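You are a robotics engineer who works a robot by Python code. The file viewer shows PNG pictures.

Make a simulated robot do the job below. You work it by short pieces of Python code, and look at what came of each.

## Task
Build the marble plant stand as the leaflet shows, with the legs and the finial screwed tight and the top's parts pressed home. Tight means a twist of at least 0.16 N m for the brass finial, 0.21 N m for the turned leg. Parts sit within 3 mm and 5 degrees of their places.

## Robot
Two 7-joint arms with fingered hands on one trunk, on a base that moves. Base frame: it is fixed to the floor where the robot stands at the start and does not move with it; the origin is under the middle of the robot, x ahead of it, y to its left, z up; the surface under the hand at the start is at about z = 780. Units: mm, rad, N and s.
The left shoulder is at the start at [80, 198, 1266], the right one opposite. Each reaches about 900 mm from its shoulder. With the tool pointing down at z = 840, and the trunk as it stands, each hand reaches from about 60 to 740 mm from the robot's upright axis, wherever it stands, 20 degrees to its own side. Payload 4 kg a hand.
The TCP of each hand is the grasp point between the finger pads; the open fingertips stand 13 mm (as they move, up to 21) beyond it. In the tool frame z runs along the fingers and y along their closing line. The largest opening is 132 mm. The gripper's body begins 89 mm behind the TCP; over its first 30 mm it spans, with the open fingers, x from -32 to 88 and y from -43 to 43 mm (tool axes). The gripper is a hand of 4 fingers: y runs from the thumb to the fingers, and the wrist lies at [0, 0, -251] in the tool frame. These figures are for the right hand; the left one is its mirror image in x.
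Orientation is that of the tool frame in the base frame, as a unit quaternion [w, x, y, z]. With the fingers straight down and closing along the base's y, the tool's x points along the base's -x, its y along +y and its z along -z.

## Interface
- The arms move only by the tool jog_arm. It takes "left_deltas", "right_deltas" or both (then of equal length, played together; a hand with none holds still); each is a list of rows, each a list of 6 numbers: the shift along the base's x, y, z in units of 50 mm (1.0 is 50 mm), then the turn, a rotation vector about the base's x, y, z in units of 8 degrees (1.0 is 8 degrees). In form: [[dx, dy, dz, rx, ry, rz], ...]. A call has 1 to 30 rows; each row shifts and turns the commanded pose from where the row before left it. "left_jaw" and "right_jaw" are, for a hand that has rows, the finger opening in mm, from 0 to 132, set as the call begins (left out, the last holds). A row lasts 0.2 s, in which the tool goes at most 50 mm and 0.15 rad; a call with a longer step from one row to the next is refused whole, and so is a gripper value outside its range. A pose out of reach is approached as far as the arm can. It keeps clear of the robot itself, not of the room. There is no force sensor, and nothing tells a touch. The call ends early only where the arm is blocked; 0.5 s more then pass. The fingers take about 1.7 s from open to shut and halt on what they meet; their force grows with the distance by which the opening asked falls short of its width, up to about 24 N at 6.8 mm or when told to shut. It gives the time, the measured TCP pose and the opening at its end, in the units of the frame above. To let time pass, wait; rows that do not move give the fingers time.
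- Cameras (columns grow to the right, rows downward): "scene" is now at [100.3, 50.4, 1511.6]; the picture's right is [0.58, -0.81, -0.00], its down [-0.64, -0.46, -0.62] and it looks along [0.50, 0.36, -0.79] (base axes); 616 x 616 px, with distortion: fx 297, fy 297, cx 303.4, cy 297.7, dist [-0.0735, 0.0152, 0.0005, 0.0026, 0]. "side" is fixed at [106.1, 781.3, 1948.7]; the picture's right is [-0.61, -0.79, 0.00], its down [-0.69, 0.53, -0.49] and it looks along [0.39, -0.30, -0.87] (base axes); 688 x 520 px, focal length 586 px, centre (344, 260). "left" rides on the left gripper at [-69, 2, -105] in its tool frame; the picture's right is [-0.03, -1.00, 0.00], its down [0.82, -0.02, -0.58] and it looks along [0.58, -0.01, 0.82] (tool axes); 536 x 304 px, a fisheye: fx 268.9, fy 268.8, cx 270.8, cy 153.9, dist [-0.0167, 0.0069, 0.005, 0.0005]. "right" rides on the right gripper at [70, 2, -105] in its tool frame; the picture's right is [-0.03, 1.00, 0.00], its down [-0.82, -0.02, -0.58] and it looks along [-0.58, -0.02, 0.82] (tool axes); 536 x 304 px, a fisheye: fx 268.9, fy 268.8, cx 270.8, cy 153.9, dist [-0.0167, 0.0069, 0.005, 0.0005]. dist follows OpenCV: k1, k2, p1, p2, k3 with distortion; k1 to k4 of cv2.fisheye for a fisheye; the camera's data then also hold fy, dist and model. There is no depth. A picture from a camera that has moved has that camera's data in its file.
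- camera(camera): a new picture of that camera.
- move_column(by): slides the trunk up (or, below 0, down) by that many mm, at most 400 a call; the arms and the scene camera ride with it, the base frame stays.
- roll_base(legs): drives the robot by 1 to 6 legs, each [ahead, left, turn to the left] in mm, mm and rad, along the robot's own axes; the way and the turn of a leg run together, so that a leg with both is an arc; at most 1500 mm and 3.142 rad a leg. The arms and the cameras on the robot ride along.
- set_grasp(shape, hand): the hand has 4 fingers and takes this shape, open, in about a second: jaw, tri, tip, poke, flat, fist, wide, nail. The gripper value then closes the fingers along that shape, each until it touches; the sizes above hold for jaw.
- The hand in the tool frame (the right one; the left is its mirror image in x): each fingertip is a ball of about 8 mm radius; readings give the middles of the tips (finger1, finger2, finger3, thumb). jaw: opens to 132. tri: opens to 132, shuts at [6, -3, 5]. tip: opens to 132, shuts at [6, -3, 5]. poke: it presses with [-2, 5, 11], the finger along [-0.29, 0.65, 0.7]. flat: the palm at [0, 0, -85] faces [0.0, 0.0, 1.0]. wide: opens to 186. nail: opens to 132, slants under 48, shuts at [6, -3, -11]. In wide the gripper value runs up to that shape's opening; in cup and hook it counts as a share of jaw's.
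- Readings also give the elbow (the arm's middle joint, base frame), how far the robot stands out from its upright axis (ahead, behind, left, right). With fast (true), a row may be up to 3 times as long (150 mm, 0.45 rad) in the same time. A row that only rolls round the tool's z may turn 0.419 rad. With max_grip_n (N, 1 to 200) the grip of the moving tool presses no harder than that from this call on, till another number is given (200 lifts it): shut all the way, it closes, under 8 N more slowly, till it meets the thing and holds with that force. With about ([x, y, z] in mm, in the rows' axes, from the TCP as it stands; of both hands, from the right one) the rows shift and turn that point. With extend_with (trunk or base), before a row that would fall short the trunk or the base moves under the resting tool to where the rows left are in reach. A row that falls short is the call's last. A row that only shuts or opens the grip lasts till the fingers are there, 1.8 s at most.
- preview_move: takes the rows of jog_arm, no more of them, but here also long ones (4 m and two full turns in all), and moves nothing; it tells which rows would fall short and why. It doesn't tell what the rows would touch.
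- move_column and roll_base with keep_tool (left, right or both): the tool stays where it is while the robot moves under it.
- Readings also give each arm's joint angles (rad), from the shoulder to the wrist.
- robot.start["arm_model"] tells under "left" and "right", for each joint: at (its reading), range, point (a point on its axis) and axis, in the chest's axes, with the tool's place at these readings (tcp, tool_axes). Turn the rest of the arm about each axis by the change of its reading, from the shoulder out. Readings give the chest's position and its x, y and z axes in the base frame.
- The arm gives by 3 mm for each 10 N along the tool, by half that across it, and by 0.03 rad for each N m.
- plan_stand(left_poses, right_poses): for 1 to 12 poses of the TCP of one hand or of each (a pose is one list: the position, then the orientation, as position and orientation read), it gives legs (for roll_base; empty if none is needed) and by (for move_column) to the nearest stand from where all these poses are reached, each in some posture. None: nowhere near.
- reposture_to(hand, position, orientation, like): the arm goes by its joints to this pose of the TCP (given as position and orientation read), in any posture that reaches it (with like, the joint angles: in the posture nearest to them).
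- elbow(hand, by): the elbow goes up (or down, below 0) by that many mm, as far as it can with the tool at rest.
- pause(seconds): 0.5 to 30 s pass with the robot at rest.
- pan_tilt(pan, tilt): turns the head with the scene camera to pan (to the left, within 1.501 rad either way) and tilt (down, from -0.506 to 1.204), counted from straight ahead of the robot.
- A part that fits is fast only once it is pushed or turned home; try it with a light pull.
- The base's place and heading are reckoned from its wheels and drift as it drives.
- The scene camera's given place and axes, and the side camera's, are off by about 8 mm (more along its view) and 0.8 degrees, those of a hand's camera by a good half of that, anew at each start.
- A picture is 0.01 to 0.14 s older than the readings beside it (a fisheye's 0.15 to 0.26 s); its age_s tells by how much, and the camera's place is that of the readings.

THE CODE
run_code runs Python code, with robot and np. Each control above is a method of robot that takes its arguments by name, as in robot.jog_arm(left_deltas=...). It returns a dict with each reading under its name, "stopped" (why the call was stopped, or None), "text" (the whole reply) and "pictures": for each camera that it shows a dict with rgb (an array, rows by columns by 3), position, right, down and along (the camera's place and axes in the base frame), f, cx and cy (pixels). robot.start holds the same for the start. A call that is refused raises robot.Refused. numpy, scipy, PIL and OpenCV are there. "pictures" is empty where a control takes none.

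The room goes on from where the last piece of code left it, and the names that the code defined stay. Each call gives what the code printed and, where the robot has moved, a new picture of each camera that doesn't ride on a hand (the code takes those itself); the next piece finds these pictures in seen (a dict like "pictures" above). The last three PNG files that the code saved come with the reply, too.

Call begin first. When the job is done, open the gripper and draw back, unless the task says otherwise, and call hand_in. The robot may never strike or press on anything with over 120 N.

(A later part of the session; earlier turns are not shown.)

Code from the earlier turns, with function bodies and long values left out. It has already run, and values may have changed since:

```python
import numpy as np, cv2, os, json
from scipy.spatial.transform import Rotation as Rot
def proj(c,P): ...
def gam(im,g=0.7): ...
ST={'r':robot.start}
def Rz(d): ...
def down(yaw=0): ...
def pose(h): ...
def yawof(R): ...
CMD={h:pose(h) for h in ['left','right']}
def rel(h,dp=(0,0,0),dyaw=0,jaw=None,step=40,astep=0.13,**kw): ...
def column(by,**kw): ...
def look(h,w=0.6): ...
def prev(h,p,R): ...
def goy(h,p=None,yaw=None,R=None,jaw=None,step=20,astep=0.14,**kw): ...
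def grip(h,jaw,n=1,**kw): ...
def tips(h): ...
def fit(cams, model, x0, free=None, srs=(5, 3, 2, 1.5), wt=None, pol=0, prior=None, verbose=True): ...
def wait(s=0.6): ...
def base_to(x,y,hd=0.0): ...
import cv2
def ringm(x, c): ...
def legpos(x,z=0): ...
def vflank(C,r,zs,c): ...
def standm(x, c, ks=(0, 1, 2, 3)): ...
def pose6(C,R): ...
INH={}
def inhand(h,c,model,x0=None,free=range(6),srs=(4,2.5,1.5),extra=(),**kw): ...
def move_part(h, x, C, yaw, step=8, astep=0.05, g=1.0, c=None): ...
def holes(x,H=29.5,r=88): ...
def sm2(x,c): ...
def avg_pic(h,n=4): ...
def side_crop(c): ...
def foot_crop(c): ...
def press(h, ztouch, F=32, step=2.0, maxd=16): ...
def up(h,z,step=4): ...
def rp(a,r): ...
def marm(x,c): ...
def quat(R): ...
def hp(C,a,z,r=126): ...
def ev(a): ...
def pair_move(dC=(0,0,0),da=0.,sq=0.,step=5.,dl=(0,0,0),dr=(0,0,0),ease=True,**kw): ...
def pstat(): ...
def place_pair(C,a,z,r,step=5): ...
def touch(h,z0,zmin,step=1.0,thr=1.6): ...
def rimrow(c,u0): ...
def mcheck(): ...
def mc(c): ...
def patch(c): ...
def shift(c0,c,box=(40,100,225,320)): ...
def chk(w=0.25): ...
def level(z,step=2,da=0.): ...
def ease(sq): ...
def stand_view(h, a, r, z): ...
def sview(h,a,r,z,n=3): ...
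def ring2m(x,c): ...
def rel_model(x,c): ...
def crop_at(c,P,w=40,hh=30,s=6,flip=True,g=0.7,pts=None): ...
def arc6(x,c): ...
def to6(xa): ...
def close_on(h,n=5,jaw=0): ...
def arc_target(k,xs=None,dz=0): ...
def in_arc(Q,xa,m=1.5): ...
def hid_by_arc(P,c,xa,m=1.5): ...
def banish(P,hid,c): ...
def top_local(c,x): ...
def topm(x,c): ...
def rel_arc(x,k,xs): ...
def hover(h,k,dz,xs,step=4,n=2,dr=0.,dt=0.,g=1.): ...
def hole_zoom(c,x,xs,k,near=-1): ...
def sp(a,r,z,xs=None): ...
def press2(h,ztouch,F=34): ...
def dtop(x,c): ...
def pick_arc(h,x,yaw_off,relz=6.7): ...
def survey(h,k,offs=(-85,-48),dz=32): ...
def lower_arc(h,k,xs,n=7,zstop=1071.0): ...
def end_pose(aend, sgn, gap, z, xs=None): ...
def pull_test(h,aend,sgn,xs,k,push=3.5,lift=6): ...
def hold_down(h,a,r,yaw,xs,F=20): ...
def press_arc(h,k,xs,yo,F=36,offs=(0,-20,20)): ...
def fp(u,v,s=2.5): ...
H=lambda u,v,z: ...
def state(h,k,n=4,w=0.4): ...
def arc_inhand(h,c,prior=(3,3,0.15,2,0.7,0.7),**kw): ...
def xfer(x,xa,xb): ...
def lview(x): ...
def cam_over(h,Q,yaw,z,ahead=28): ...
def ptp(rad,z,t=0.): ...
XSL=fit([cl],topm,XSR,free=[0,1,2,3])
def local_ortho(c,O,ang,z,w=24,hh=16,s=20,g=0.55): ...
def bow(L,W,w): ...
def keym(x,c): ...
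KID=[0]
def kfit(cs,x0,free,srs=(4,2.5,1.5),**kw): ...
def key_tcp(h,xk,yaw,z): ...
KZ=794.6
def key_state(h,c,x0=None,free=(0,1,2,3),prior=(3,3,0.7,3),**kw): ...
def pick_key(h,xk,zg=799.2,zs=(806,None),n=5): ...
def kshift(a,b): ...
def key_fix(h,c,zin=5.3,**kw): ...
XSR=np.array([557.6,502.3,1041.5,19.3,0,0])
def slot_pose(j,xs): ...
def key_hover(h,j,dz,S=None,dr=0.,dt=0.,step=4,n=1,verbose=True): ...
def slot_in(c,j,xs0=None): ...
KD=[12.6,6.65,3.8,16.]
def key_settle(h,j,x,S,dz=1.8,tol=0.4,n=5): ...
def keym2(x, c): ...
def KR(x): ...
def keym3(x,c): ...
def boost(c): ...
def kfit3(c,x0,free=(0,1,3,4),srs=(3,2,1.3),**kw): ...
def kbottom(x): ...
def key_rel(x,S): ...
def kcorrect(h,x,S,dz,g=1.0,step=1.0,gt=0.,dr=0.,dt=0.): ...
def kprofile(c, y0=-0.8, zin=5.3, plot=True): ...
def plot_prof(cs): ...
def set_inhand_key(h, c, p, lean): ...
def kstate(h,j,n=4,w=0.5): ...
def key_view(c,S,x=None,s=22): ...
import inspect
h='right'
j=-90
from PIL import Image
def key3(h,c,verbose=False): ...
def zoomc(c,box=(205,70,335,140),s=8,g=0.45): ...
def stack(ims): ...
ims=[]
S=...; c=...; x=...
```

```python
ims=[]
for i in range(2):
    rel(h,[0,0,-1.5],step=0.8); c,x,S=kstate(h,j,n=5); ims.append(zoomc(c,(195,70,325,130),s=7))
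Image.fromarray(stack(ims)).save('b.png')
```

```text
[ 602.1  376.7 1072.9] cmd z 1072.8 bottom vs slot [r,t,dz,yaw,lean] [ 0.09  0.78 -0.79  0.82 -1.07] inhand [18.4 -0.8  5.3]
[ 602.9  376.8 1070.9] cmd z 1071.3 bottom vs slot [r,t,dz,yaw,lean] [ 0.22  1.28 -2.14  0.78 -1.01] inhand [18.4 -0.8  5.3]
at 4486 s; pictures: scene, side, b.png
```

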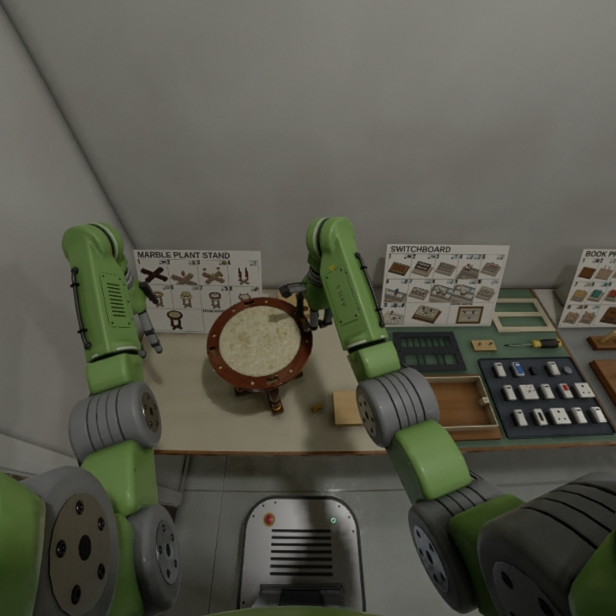

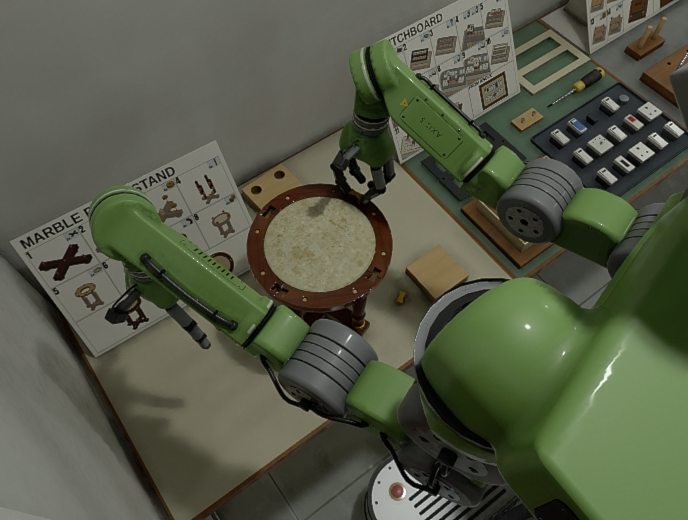

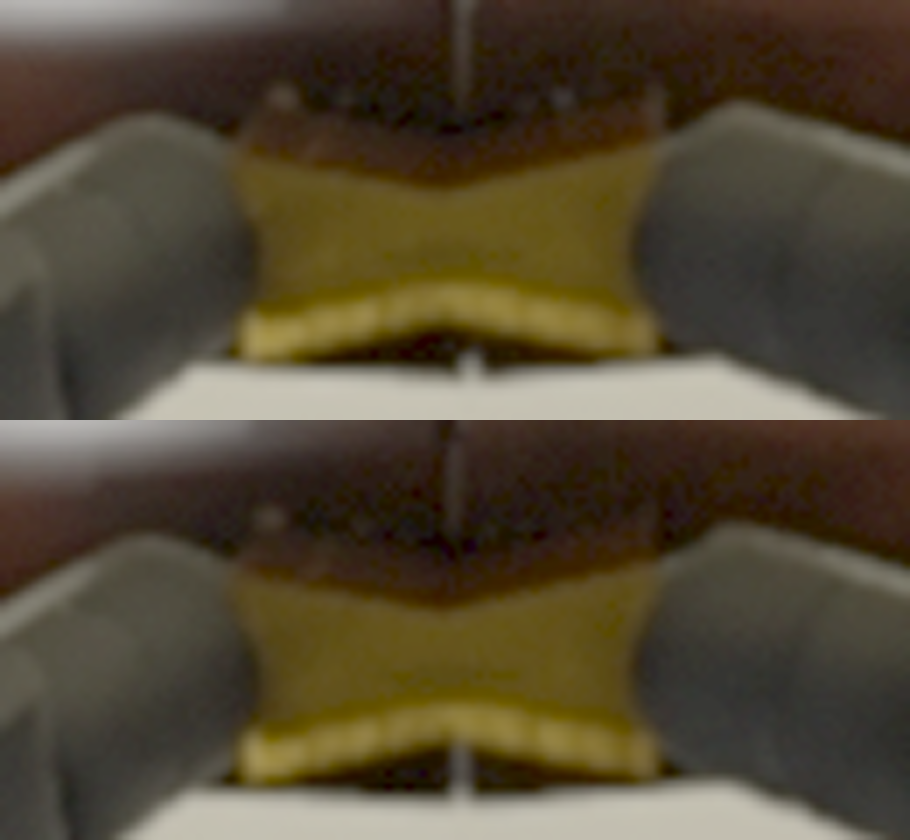

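```python
ims=[]
rel(h,[0,0,-2],step=0.8); c,x,S=kstate(h,j,n=4); ims.append(zoomc(c,(195,70,325,130),s=7))
grip(h,34); wait(0.6); c=avg_pic(h,4); ims.append(zoomc(c,(195,70,325,130),s=7)); print(c['kp'],ST['r'][h+'_width'])
Image.fromarray(stack(ims)).save('b.png')
```

```text
[ 602.5  377.1 1068.8] cmd z 1069.3 bottom vs slot [r,t,dz,yaw,lean] [ 0.07  0.88 -4.75  0.85 -0.98] inhand [18.4 -0.8  5.3]
[ 602.39  377.07 1069.07] 35.5
at 4489 s; pictures: scene, side, b.png
```

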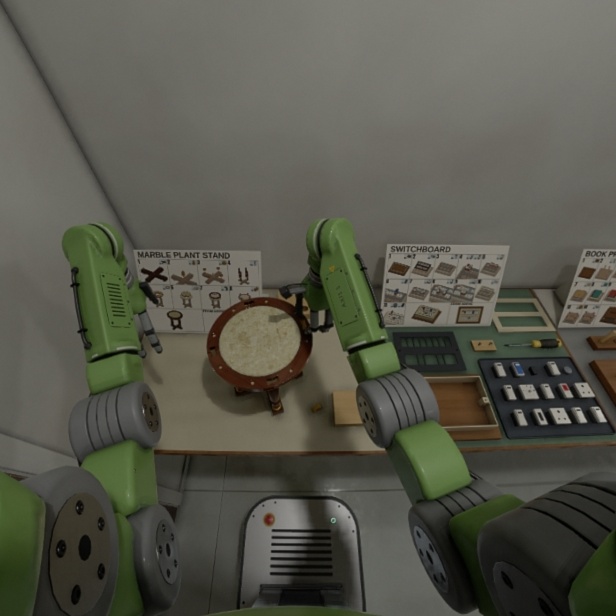

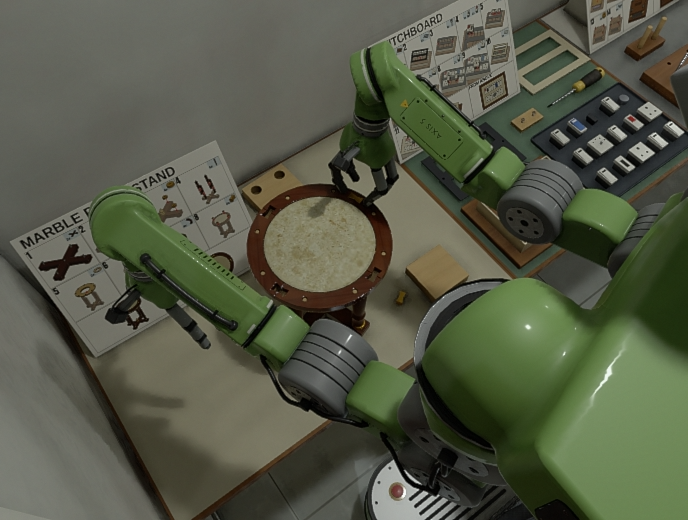

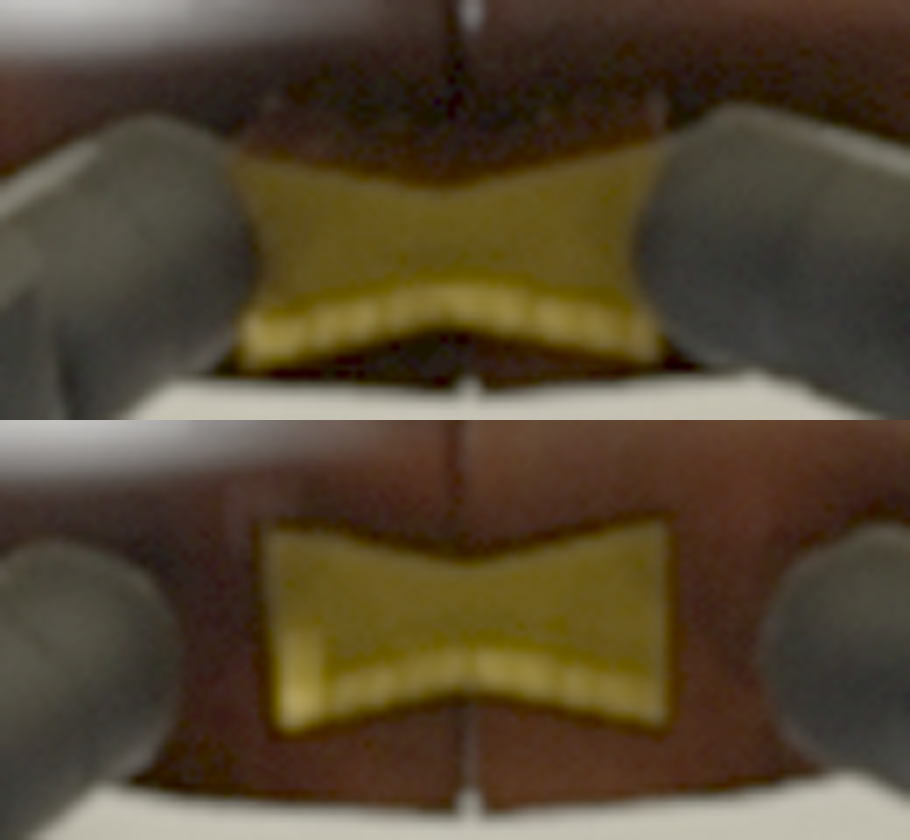

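```python
up(h,1090,step=4); goy(h,sp(-90,150,1095),XSR[3]-90,step=6,astep=0.05); wait(0.5); c=avg_pic(h,4)
xs=fit([c],topm,XSR,free=[0,1,2,3],prior=(2,2,0.5,0.5),verbose=True); print(xs,c['kp'])
Image.fromarray(cv2.resize(gam(c['rgb'],0.6),None,fx=2,fy=2,interpolation=cv2.INTER_CUBIC)).save('a.png')
c_k1=c
```

```text
fit [ 557.06  501.84 1039.88   19.48    0.      0.  ] n 110 med px 0.29
[ 557.06  501.84 1039.88   19.48    0.      0.  ] [ 605.23  361.63 1092.74]
at 4492 s; pictures: scene, side, a.png
```

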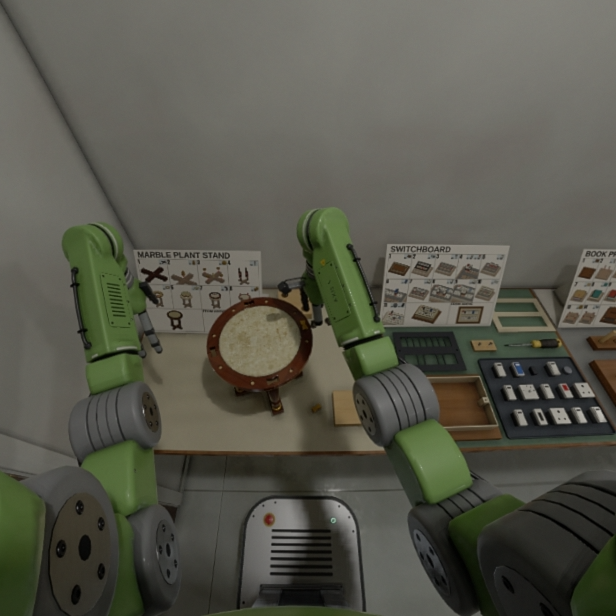

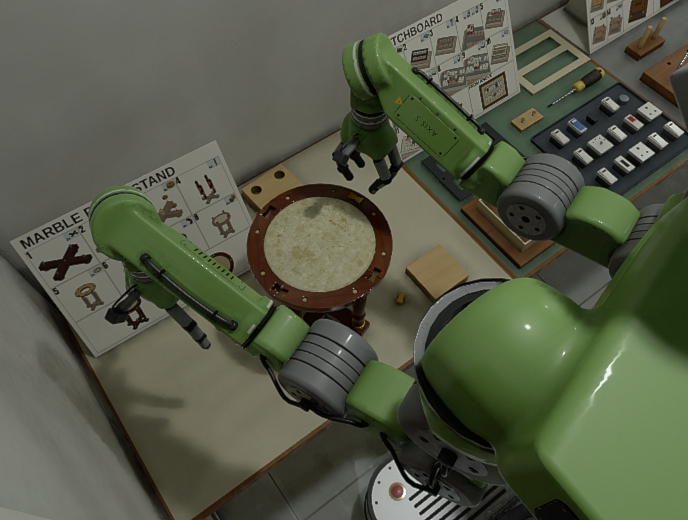

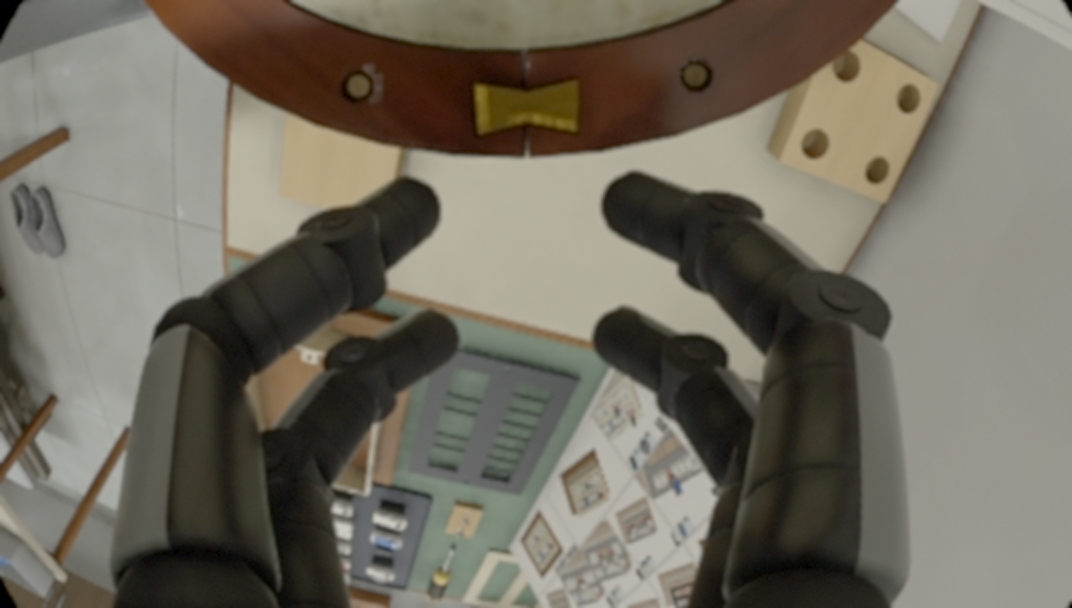

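```python
grip('left',0,max_grip_n=8); grip('right',0,max_grip_n=8)
print(prev('left',sp(90,80,1088,XSL),XSL[3]+90) if False else '')
hold_down('left',90,80,XSL[3]+90,XSL,F=20)
goy(h,sp(-90,133,1086),XSR[3]-90,step=6); wait(0.4); c=avg_pic(h,3); print(c['kp'],tips(h))
xs=fit([c],topm,XSR,free=[0,1,2,3],prior=(2,2,0.5,0.5),verbose=True)
Image.fromarray(cv2.resize(gam(c['rgb'],0.6),None,fx=2,fy=2,interpolation=cv2.INTER_CUBIC)).save('a.png')
```

```text
press left [(1071.7, -1), (1071.4, 8), (1071.3, 18), (1071.3, 24)]
[ 599.53  377.82 1084.76] [[ 18.7   4.4   4.6]
 [-18.5   4.5   5.7]
 [-18.3  -4.5   5.8]
 [ 18.9  -6.6   5. ]]
fit [ 557.82  501.98 1040.55   19.52    0.      0.  ] n 108 med px 0.24
at 4514 s; pictures: scene, side, a.png
```

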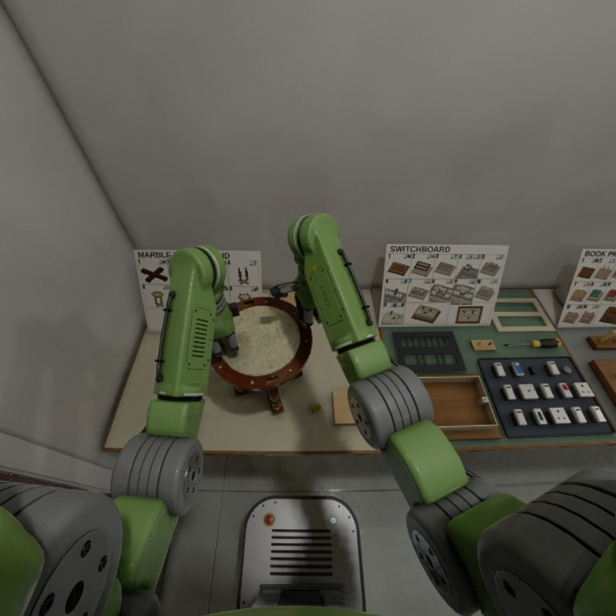

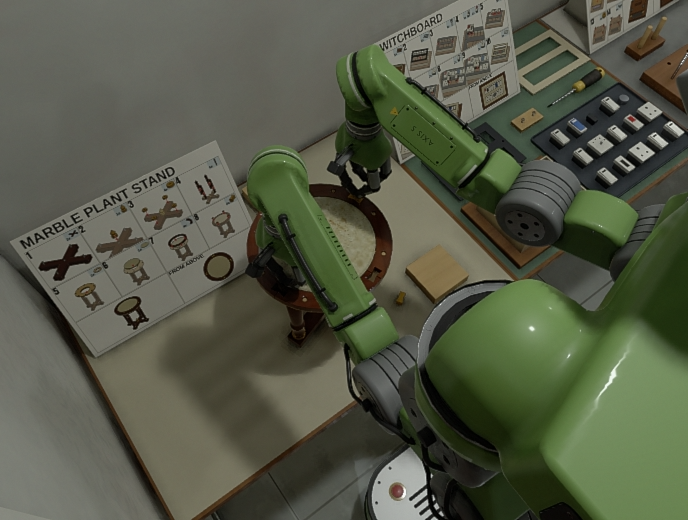

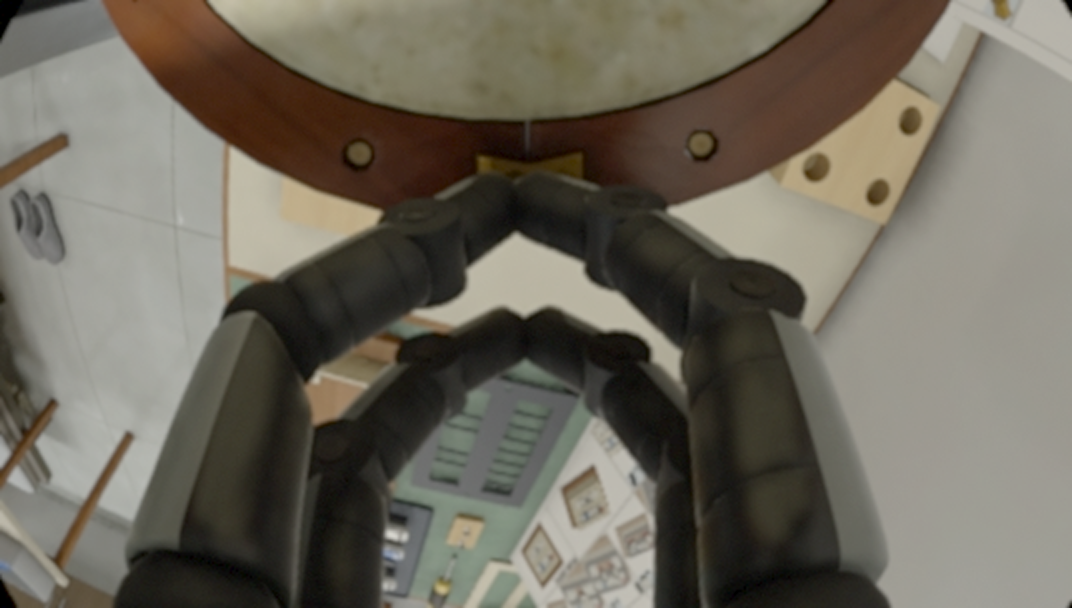

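```python
def press_key(h,j,xs,side=1,F=36,zt=1074):
    # side=1: hand outside the rim, camera-side pair on the key
    c=look(h,0.3); T=tips(h); sg=1 if h=='right' else -1
    pr=T[(T[:,0]*sg*side)>0].mean(0); P=c['kp']+c['kR']@pr; tgt=sp(j,115,P[2],xs); d=tgt-P
    rel(h,[d[0],d[1],1081-c['kp'][2]],step=2)
    c=look(h,0.4); P=c['kp']+c['kR']@pr; print('tip offset r,t',np.round(Rz(-xs[3]-j)@(P-tgt),1)[:2])
    return press2(h,zt,F)
press_key(h,-90,xs); c=avg_pic(h,2); a1=cv2.resize(gam(c['rgb'],0.6),None,fx=1.5,fy=1.5,interpolation=cv2.INTER_CUBIC); print(tips(h))
up(h,1085); Image.fromarray(a1).save('a.png')
```

```text
tip offset r,t [-1.1  1.2]
press right [(1074.0, -1), (1073.0, 6), (1072.7, 15), (1073.5, 23), (1073.8, 30), (1073.8, 36)]
[[ 17.9   4.3   5.2]
 [-18.5   4.5   5.7]
 [-18.3  -4.5   5.8]
 [ 17.9  -7.1   5.3]]
at 4526 s; pictures: scene, side, a.png
```

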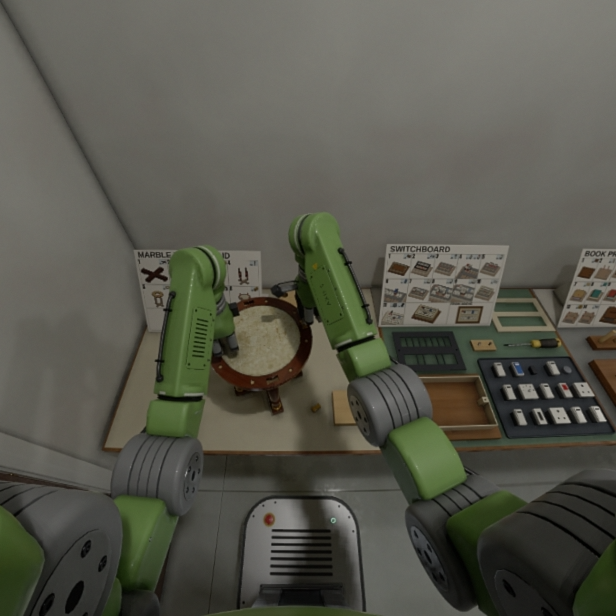

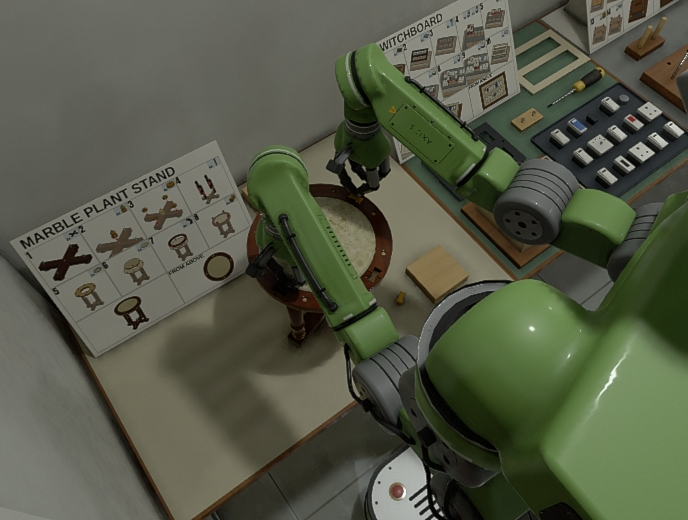

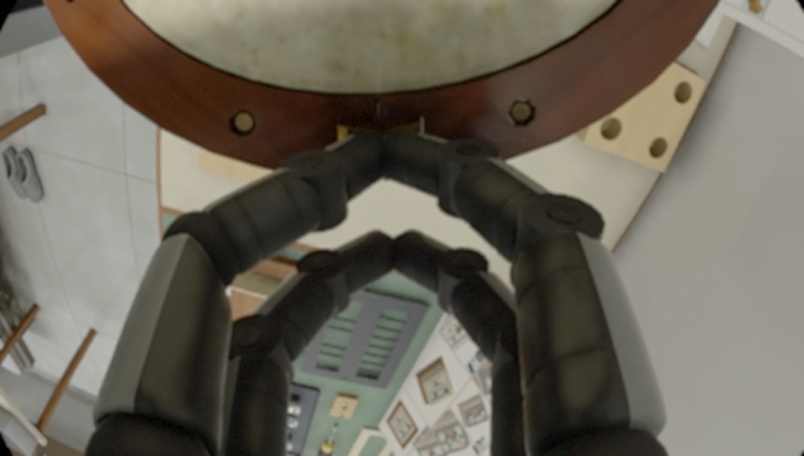

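```python
goy(h,sp(-90,150,1095),XSR[3]-90,step=6,astep=0.05); wait(0.5); c=avg_pic(h,5)
xs=fit([c],topm,XSR,free=[0,1,2,3],prior=(2,2,0.5,0.5),verbose=True); print(xs,c['kp'])
Image.fromarray(stack([zoomc(c_k1,(200,20,330,85),s=7,g=0.55),zoomc(c,(200,20,330,85),s=7,g=0.55)])).save('a.png')
```

```text
fit [ 558.43  502.66 1040.84   18.85    0.      0.  ] n 112 med px 0.34
[ 558.43  502.66 1040.84   18.85    0.      0.  ] [ 606.84  361.07 1093.86]
at 4528 s; pictures: scene, side, a.png
```

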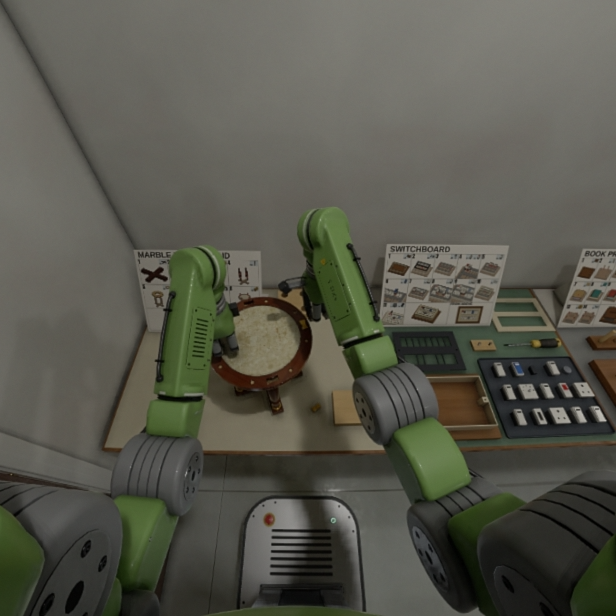

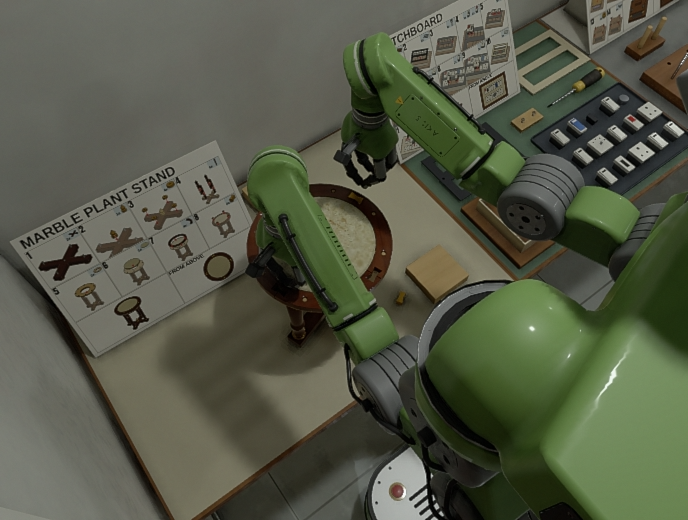

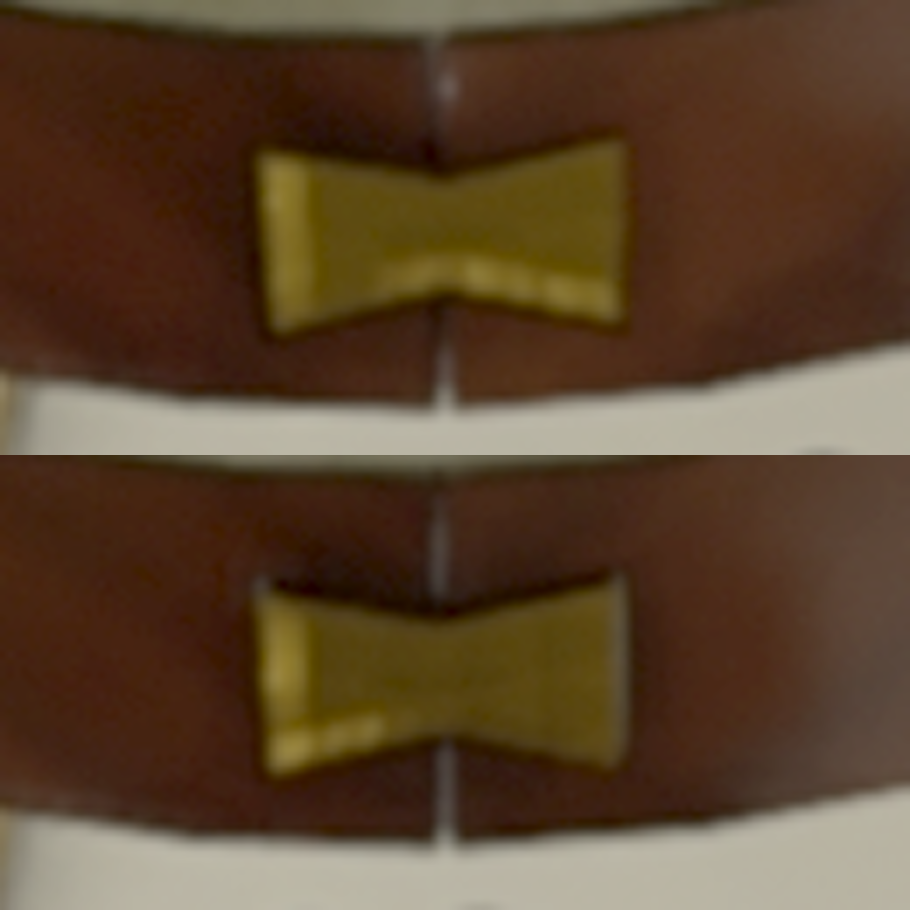

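```python
up('left',1095); goy('left',[570,770,1110],110,step=20)
grip(h,60); goy(h,[560,290,1110],-90,step=15); wait(0.4); c=avg_pic(h,4); print(c['kp'],ST['r'].get('chest_position'))
Image.fromarray(cv2.resize(gam(c['rgb'],0.7),None,fx=2,fy=2,interpolation=cv2.INTER_CUBIC)).save('a.png')
print(proj(c,np.array([478,358,795.])))
Image.fromarray(local_ortho(c,[478,358],0,795,w=40,hh=30,s=10,g=0.7)).save('b.png')
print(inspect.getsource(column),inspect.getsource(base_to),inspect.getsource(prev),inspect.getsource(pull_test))
```

```text
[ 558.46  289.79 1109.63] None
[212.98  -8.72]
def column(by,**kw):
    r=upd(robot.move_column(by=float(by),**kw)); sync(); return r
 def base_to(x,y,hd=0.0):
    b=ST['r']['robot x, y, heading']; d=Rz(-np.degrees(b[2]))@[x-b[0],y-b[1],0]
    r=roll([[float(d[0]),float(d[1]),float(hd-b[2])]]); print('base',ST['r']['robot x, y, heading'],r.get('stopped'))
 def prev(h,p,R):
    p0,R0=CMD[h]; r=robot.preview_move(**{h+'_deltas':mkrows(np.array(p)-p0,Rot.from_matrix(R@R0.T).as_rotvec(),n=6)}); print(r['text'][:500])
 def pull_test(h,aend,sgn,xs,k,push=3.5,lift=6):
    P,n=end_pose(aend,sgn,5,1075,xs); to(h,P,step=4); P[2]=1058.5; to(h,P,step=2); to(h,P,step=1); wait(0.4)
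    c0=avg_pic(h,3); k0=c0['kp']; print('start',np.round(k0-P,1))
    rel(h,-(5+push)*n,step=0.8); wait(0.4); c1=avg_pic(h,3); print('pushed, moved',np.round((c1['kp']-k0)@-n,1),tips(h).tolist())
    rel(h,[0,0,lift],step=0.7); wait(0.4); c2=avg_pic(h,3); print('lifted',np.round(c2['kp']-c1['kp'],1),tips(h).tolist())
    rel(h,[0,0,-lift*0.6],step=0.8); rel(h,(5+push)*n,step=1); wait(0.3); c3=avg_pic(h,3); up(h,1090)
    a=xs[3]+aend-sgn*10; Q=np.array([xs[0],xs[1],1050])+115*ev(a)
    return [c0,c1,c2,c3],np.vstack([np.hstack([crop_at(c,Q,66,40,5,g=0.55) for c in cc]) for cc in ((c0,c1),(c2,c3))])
at 4537 s; pictures: scene, side, a.png, b.png
```

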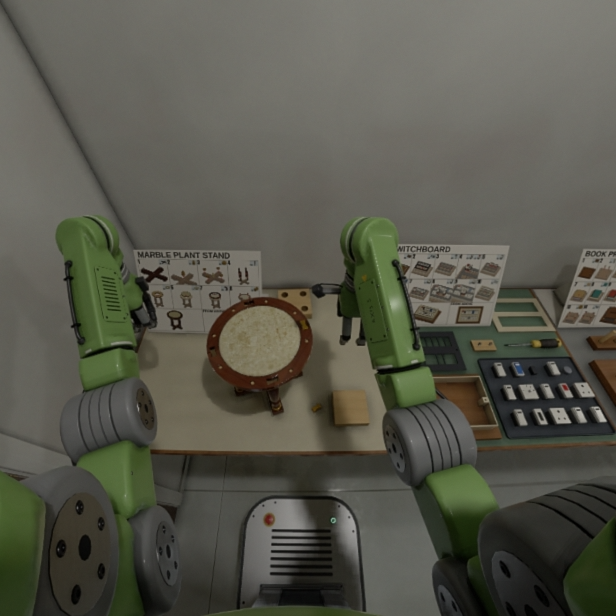

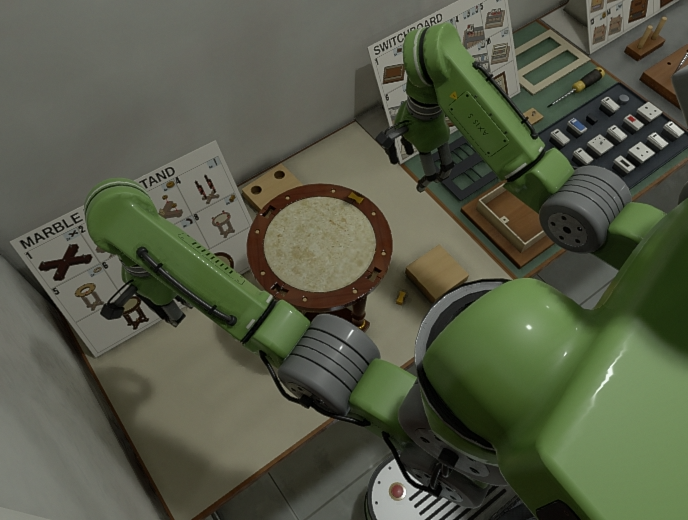

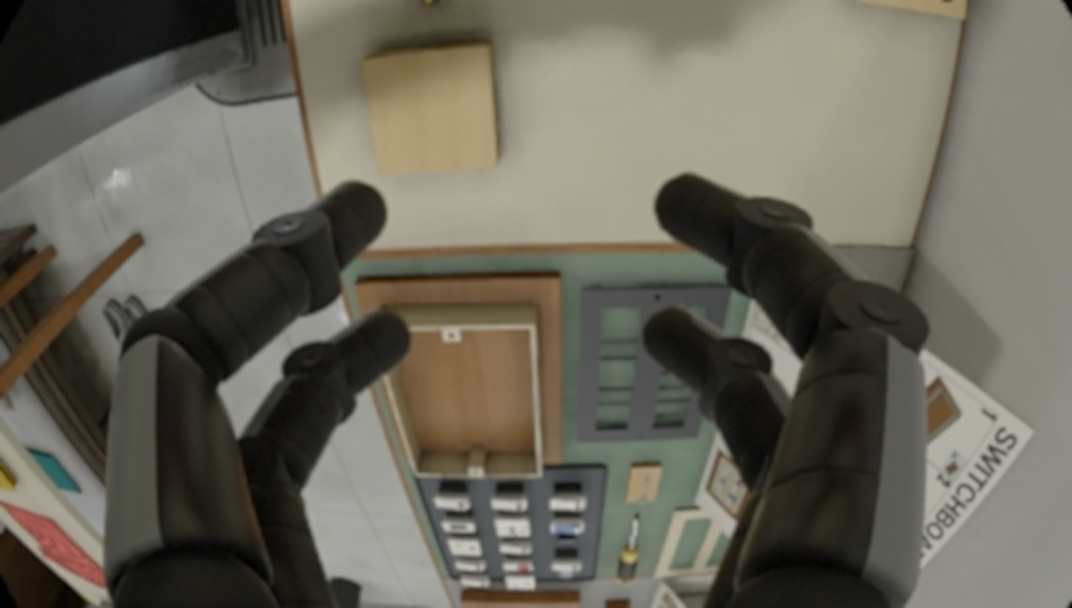

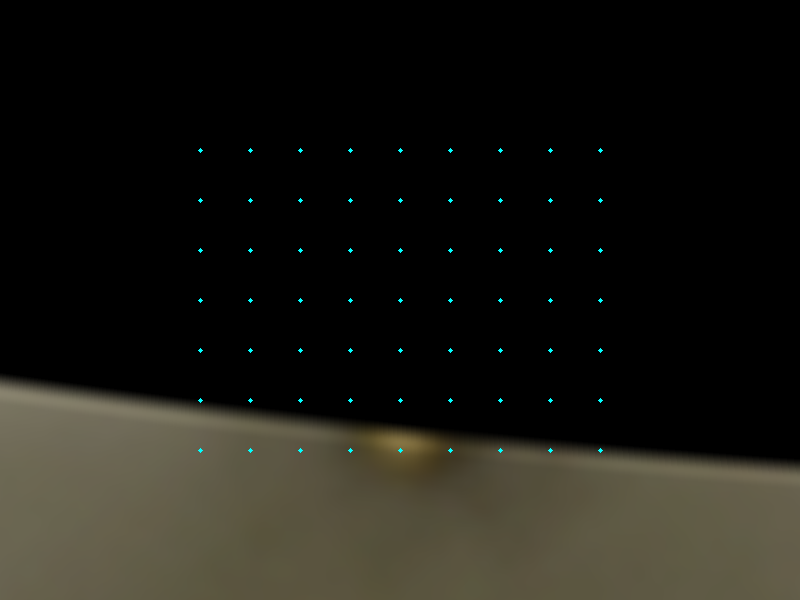

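```python
print(ST['r'].keys())
base_to(10,402)
print(pose('right')[0],pose('left')[0])
goy(h,[560,220,1090],37,step=20)
column(-40)
goy(h,[570,225,900],37,step=20)
wait(0.4); c=avg_pic(h,3); print(c['kp'])
def Rt(yaw,tilt,h='right'):
    # hand's top leans toward its camera side by tilt (deg)
    cd=yaw+180 if h=='right' else yaw
    return Rot.from_rotvec(np.radians(tilt)*ev(cd+90)).as_matrix()@down(yaw)
print(-Rt(37,16)[:,2])
prev(h,[450,290,890],Rt(37,16))
```

```text
dict_keys(['stopped', 'text', 'time_s', 'left_position', 'left_orientation', 'left_width', 'left_shape', 'left_fingertips', 'left_joint angles', 'left_elbow', 'right_position', 'right_orientation', 'right_width', 'right_shape', 'right_fingertips', 'right_joint angles', 'right_elbow', 'trunk travel left (down, up)', 'robot x, y, heading', 'stands out', 'chest position', 'chest axes', 'head pan, tilt', 'pictures'])
base [6.4, 403.4, -0.002] None
[ 501.1  293.3 1113.2] [ 510.8  775.1 1111.4]
[570.04 224.64 899.47]
[-0.22 -0.17  0.96]
every row is in reach
right fingertips at the last pose, as now bent (base frame): [[415.0, 313.0, 879.0], [443.0, 333.0, 889.0], [489.0, 273.0, 890.0], [460.0, 251.0, 879.0]]
at 4546 s; pictures: scene, side
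```

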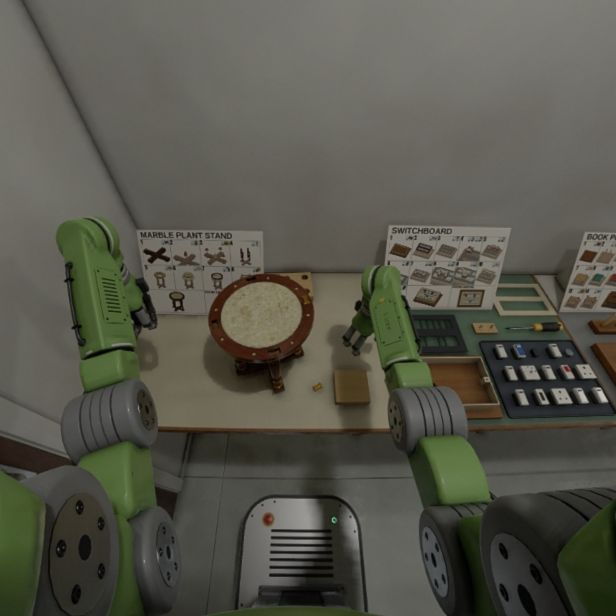

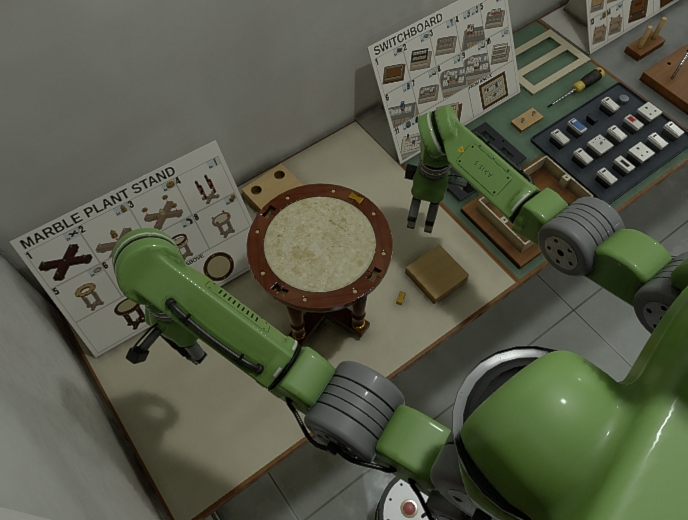

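```python
goy(h,[455,300,870],R=Rt(37,16),step=15,jaw=44); wait(0.5); c=avg_pic(h,4); print(c['kp'],ST['r']['chest position'])
xk=kfit([c],np.r_[478,358,KZ,127,0,0],[0,1,3],srs=(8,4,2.5,1.5)); print(xk)
def kov(c,xk,s=6):
    KID[0]+=1; P,_=keym(xk,c); uv=proj(c,P); m=proj(c,xk[:3]); u0,v0=int(m[0])-60,max(0,int(m[1])-40)
    im=zoomc(c,(u0,v0,u0+120,v0+80),s,0.6).copy()
    for u,v in uv: cv2.circle(im,(int((u-u0+.5)*s),int((v-v0+.5)*s)),1,(0,255,0),-1)
    return im
Image.fromarray(cv2.resize(gam(c['rgb'],0.7),None,fx=2,fy=2,interpolation=cv2.INTER_CUBIC)).save('a.png'); Image.fromarray(kov(c,xk)).save('b.png')
```

```text
[455.09 301.72 868.59] [11.5, 403.4, 1398.0]
fit [473.22 354.81 794.6  124.48   0.     0.  ] n 19 med px 0.08
[473.22 354.81 794.6  124.48   0.     0.  ]
at 4549 s; pictures: scene, side, a.png, b.png
```

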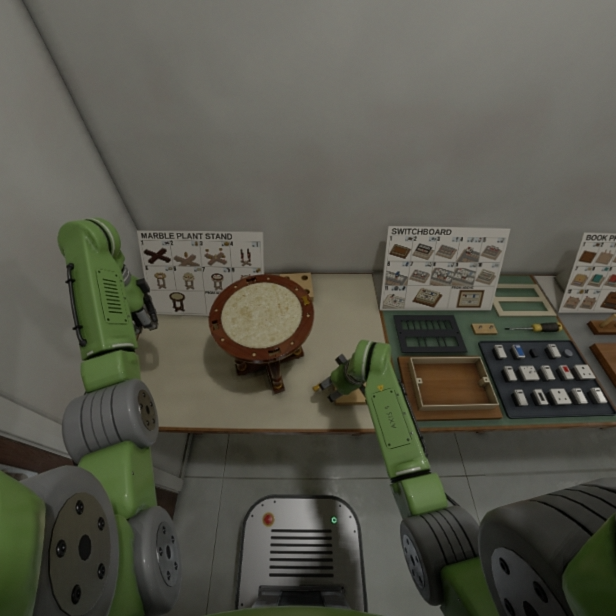

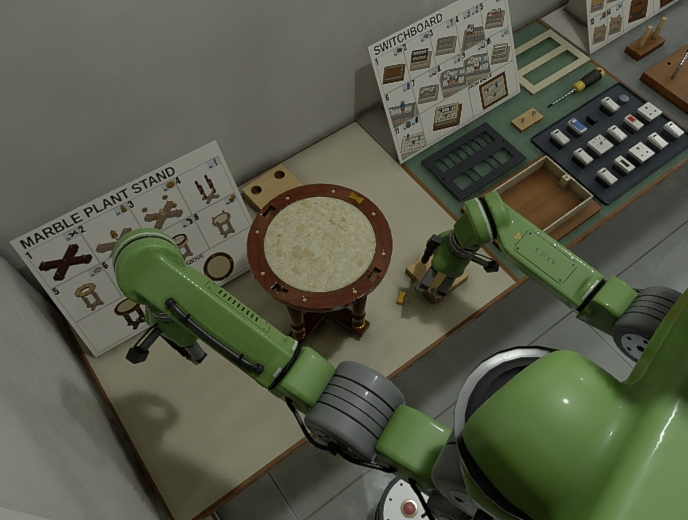

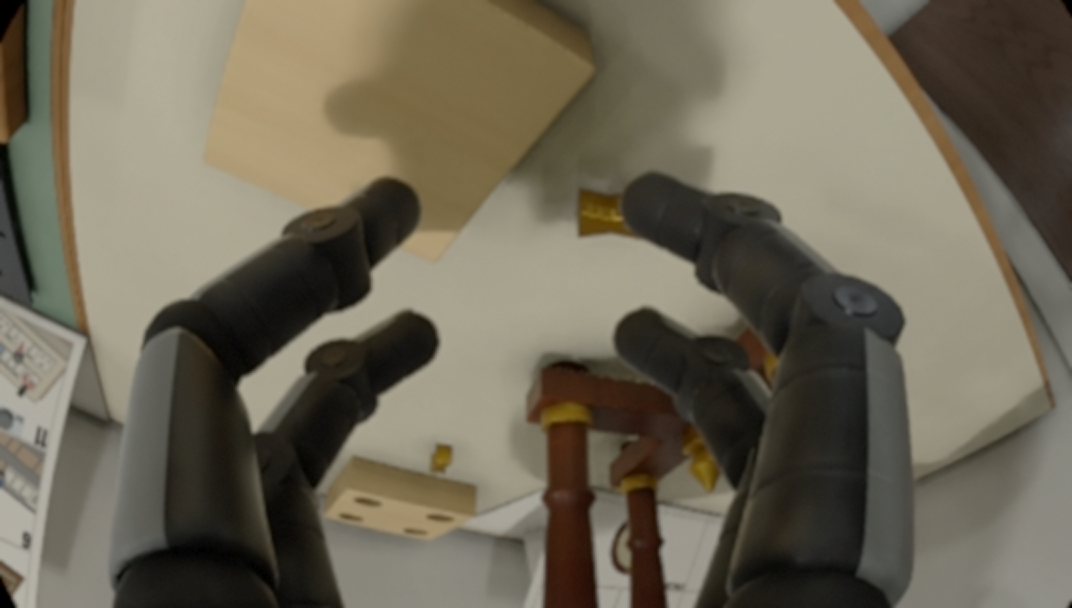

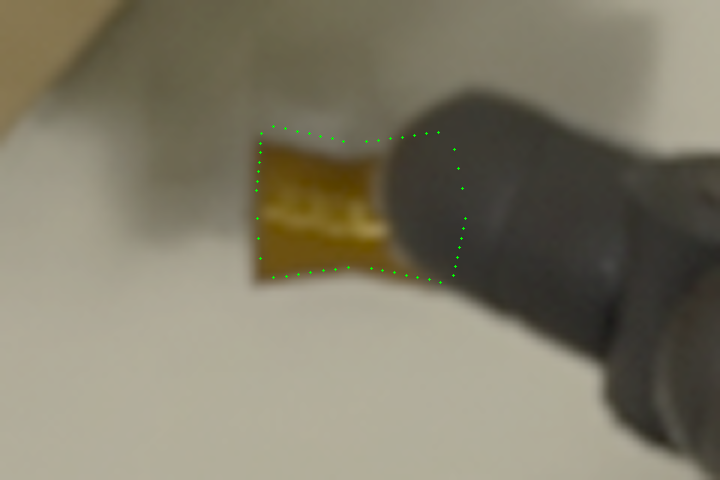

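```python
def pinch_tcp(h,P,R): return np.array(P,float)-R@[18.3*(1 if h=='right' else -1),0,5.3]
R=Rt(34.5,16); P=np.r_[xk[:2],KZ]-R[:,2]*35
goy(h,pinch_tcp(h,P,R),R=R,step=8); wait(0.5); c=avg_pic(h,4); print(c['kp'])
xk=kfit([c],xk,[0,1,3],srs=(5,2.5,1.5)); print(xk)
Image.fromarray(cv2.resize(gam(c['rgb'],0.7),None,fx=2,fy=2,interpolation=cv2.INTER_CUBIC)).save('a.png'); Image.fromarray(kov(c,xk)).save('b.png')
```

```text
[479.97 360.75 838.01]
fit [477.49 355.83 794.6  122.63   0.     0.  ] n 50 med px 0.23
[477.49 355.83 794.6  122.63   0.     0.  ]
at 4552 s; pictures: scene, side, a.png, b.png
```

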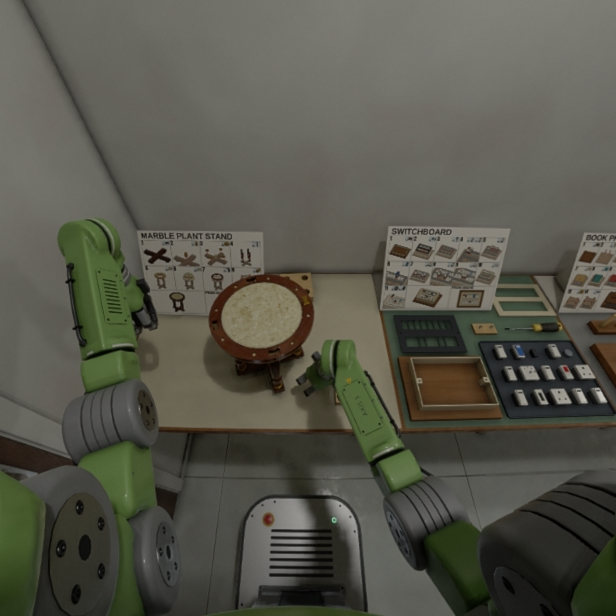

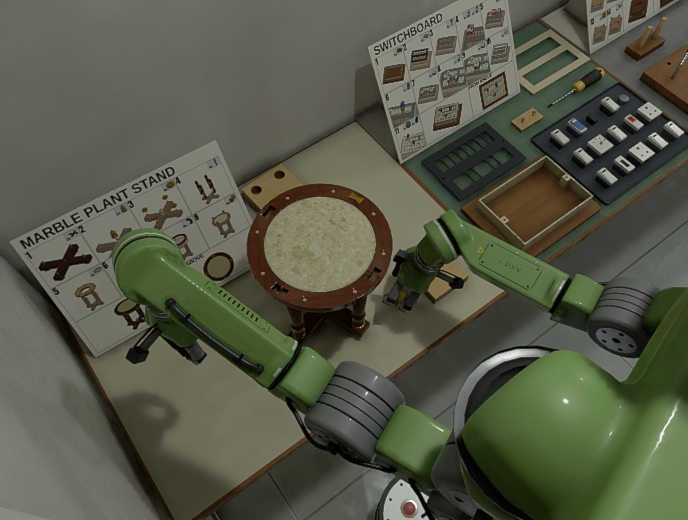

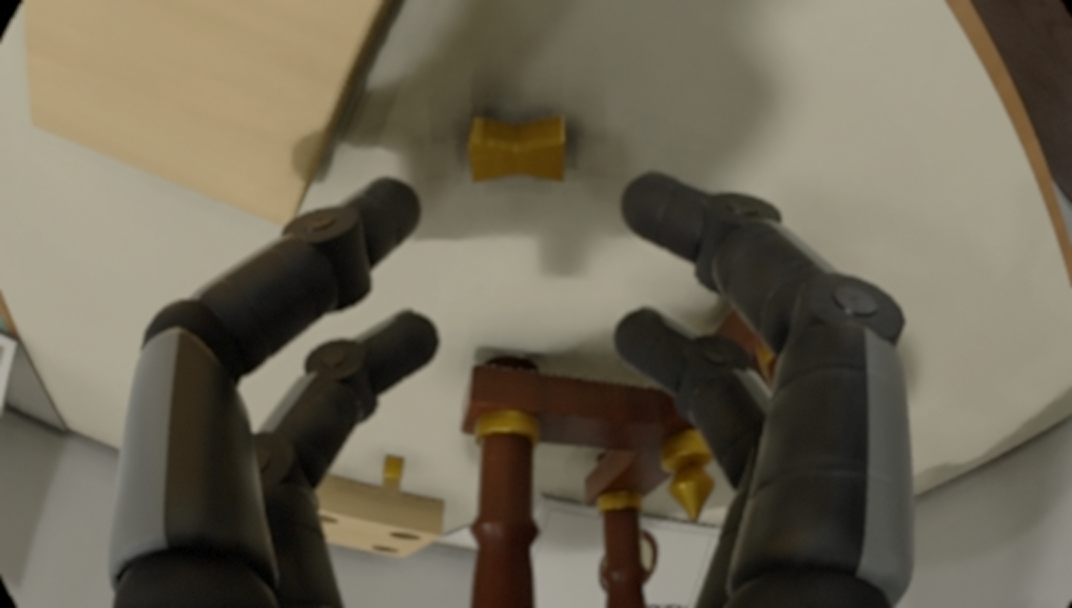

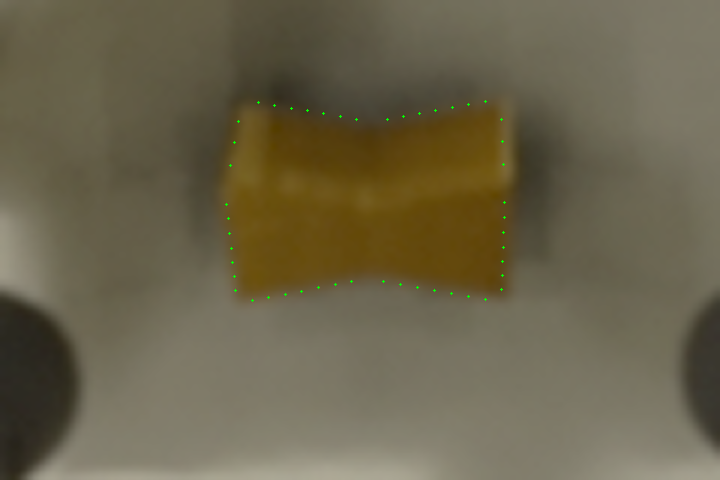

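```python
cs=[c]
def approach_tilt(h,xk,tilt,zp,offs=(12,0,0),yaw0=None):
    cs=[]
    for o in offs:
        c=look(h,0.1); yw=yawof(c['kR']); dy=(xk[3]-90-yw+90)%180-90
        R=Rz(dy)@c['kR']; P=np.r_[xk[:2],zp]-R[:,2]*o
        rel(h,pinch_tcp(h,P,R)-c['kp'],dyaw=dy,step=3); wait(0.5); c=avg_pic(h,3); cs.append(c)
        xk=kfit([c],xk,[0,1,3],verbose=False); r=c['kR'].T@(np.r_[xk[:2],zp]-c['kp']); print(np.round(c['kp'],1),np.round(xk[:4],1),'rel',np.round(r,1))
    return xk,cs
xk,cs2=approach_tilt(h,xk,16,792.0); cs+=cs2; c=cs[-1]
xd=kfit(cs[:2],np.r_[xk,KD],[0,1,2,3,6,7,8,9]); 
Image.fromarray(kov(c,xk)).save('b.png')
```

```text
[486.8 361.2 815.4] [475.7 355.2 794.6 122.3] rel [18.7  1.  19. ]
[490.4 365.6 800.6] [475.3 356.5 794.6 121.5] rel [19.4  0.5  3.4]
[488.8 363.9 802.7] [475.  356.  794.6 122.9] rel [18.2  0.5  5.9]
fit [491.41 363.91 772.29 123.77   0.     0.    15.68   7.95   4.31  18.2 ] n 98 med px 0.12
at 4559 s; pictures: scene, side, b.png
```

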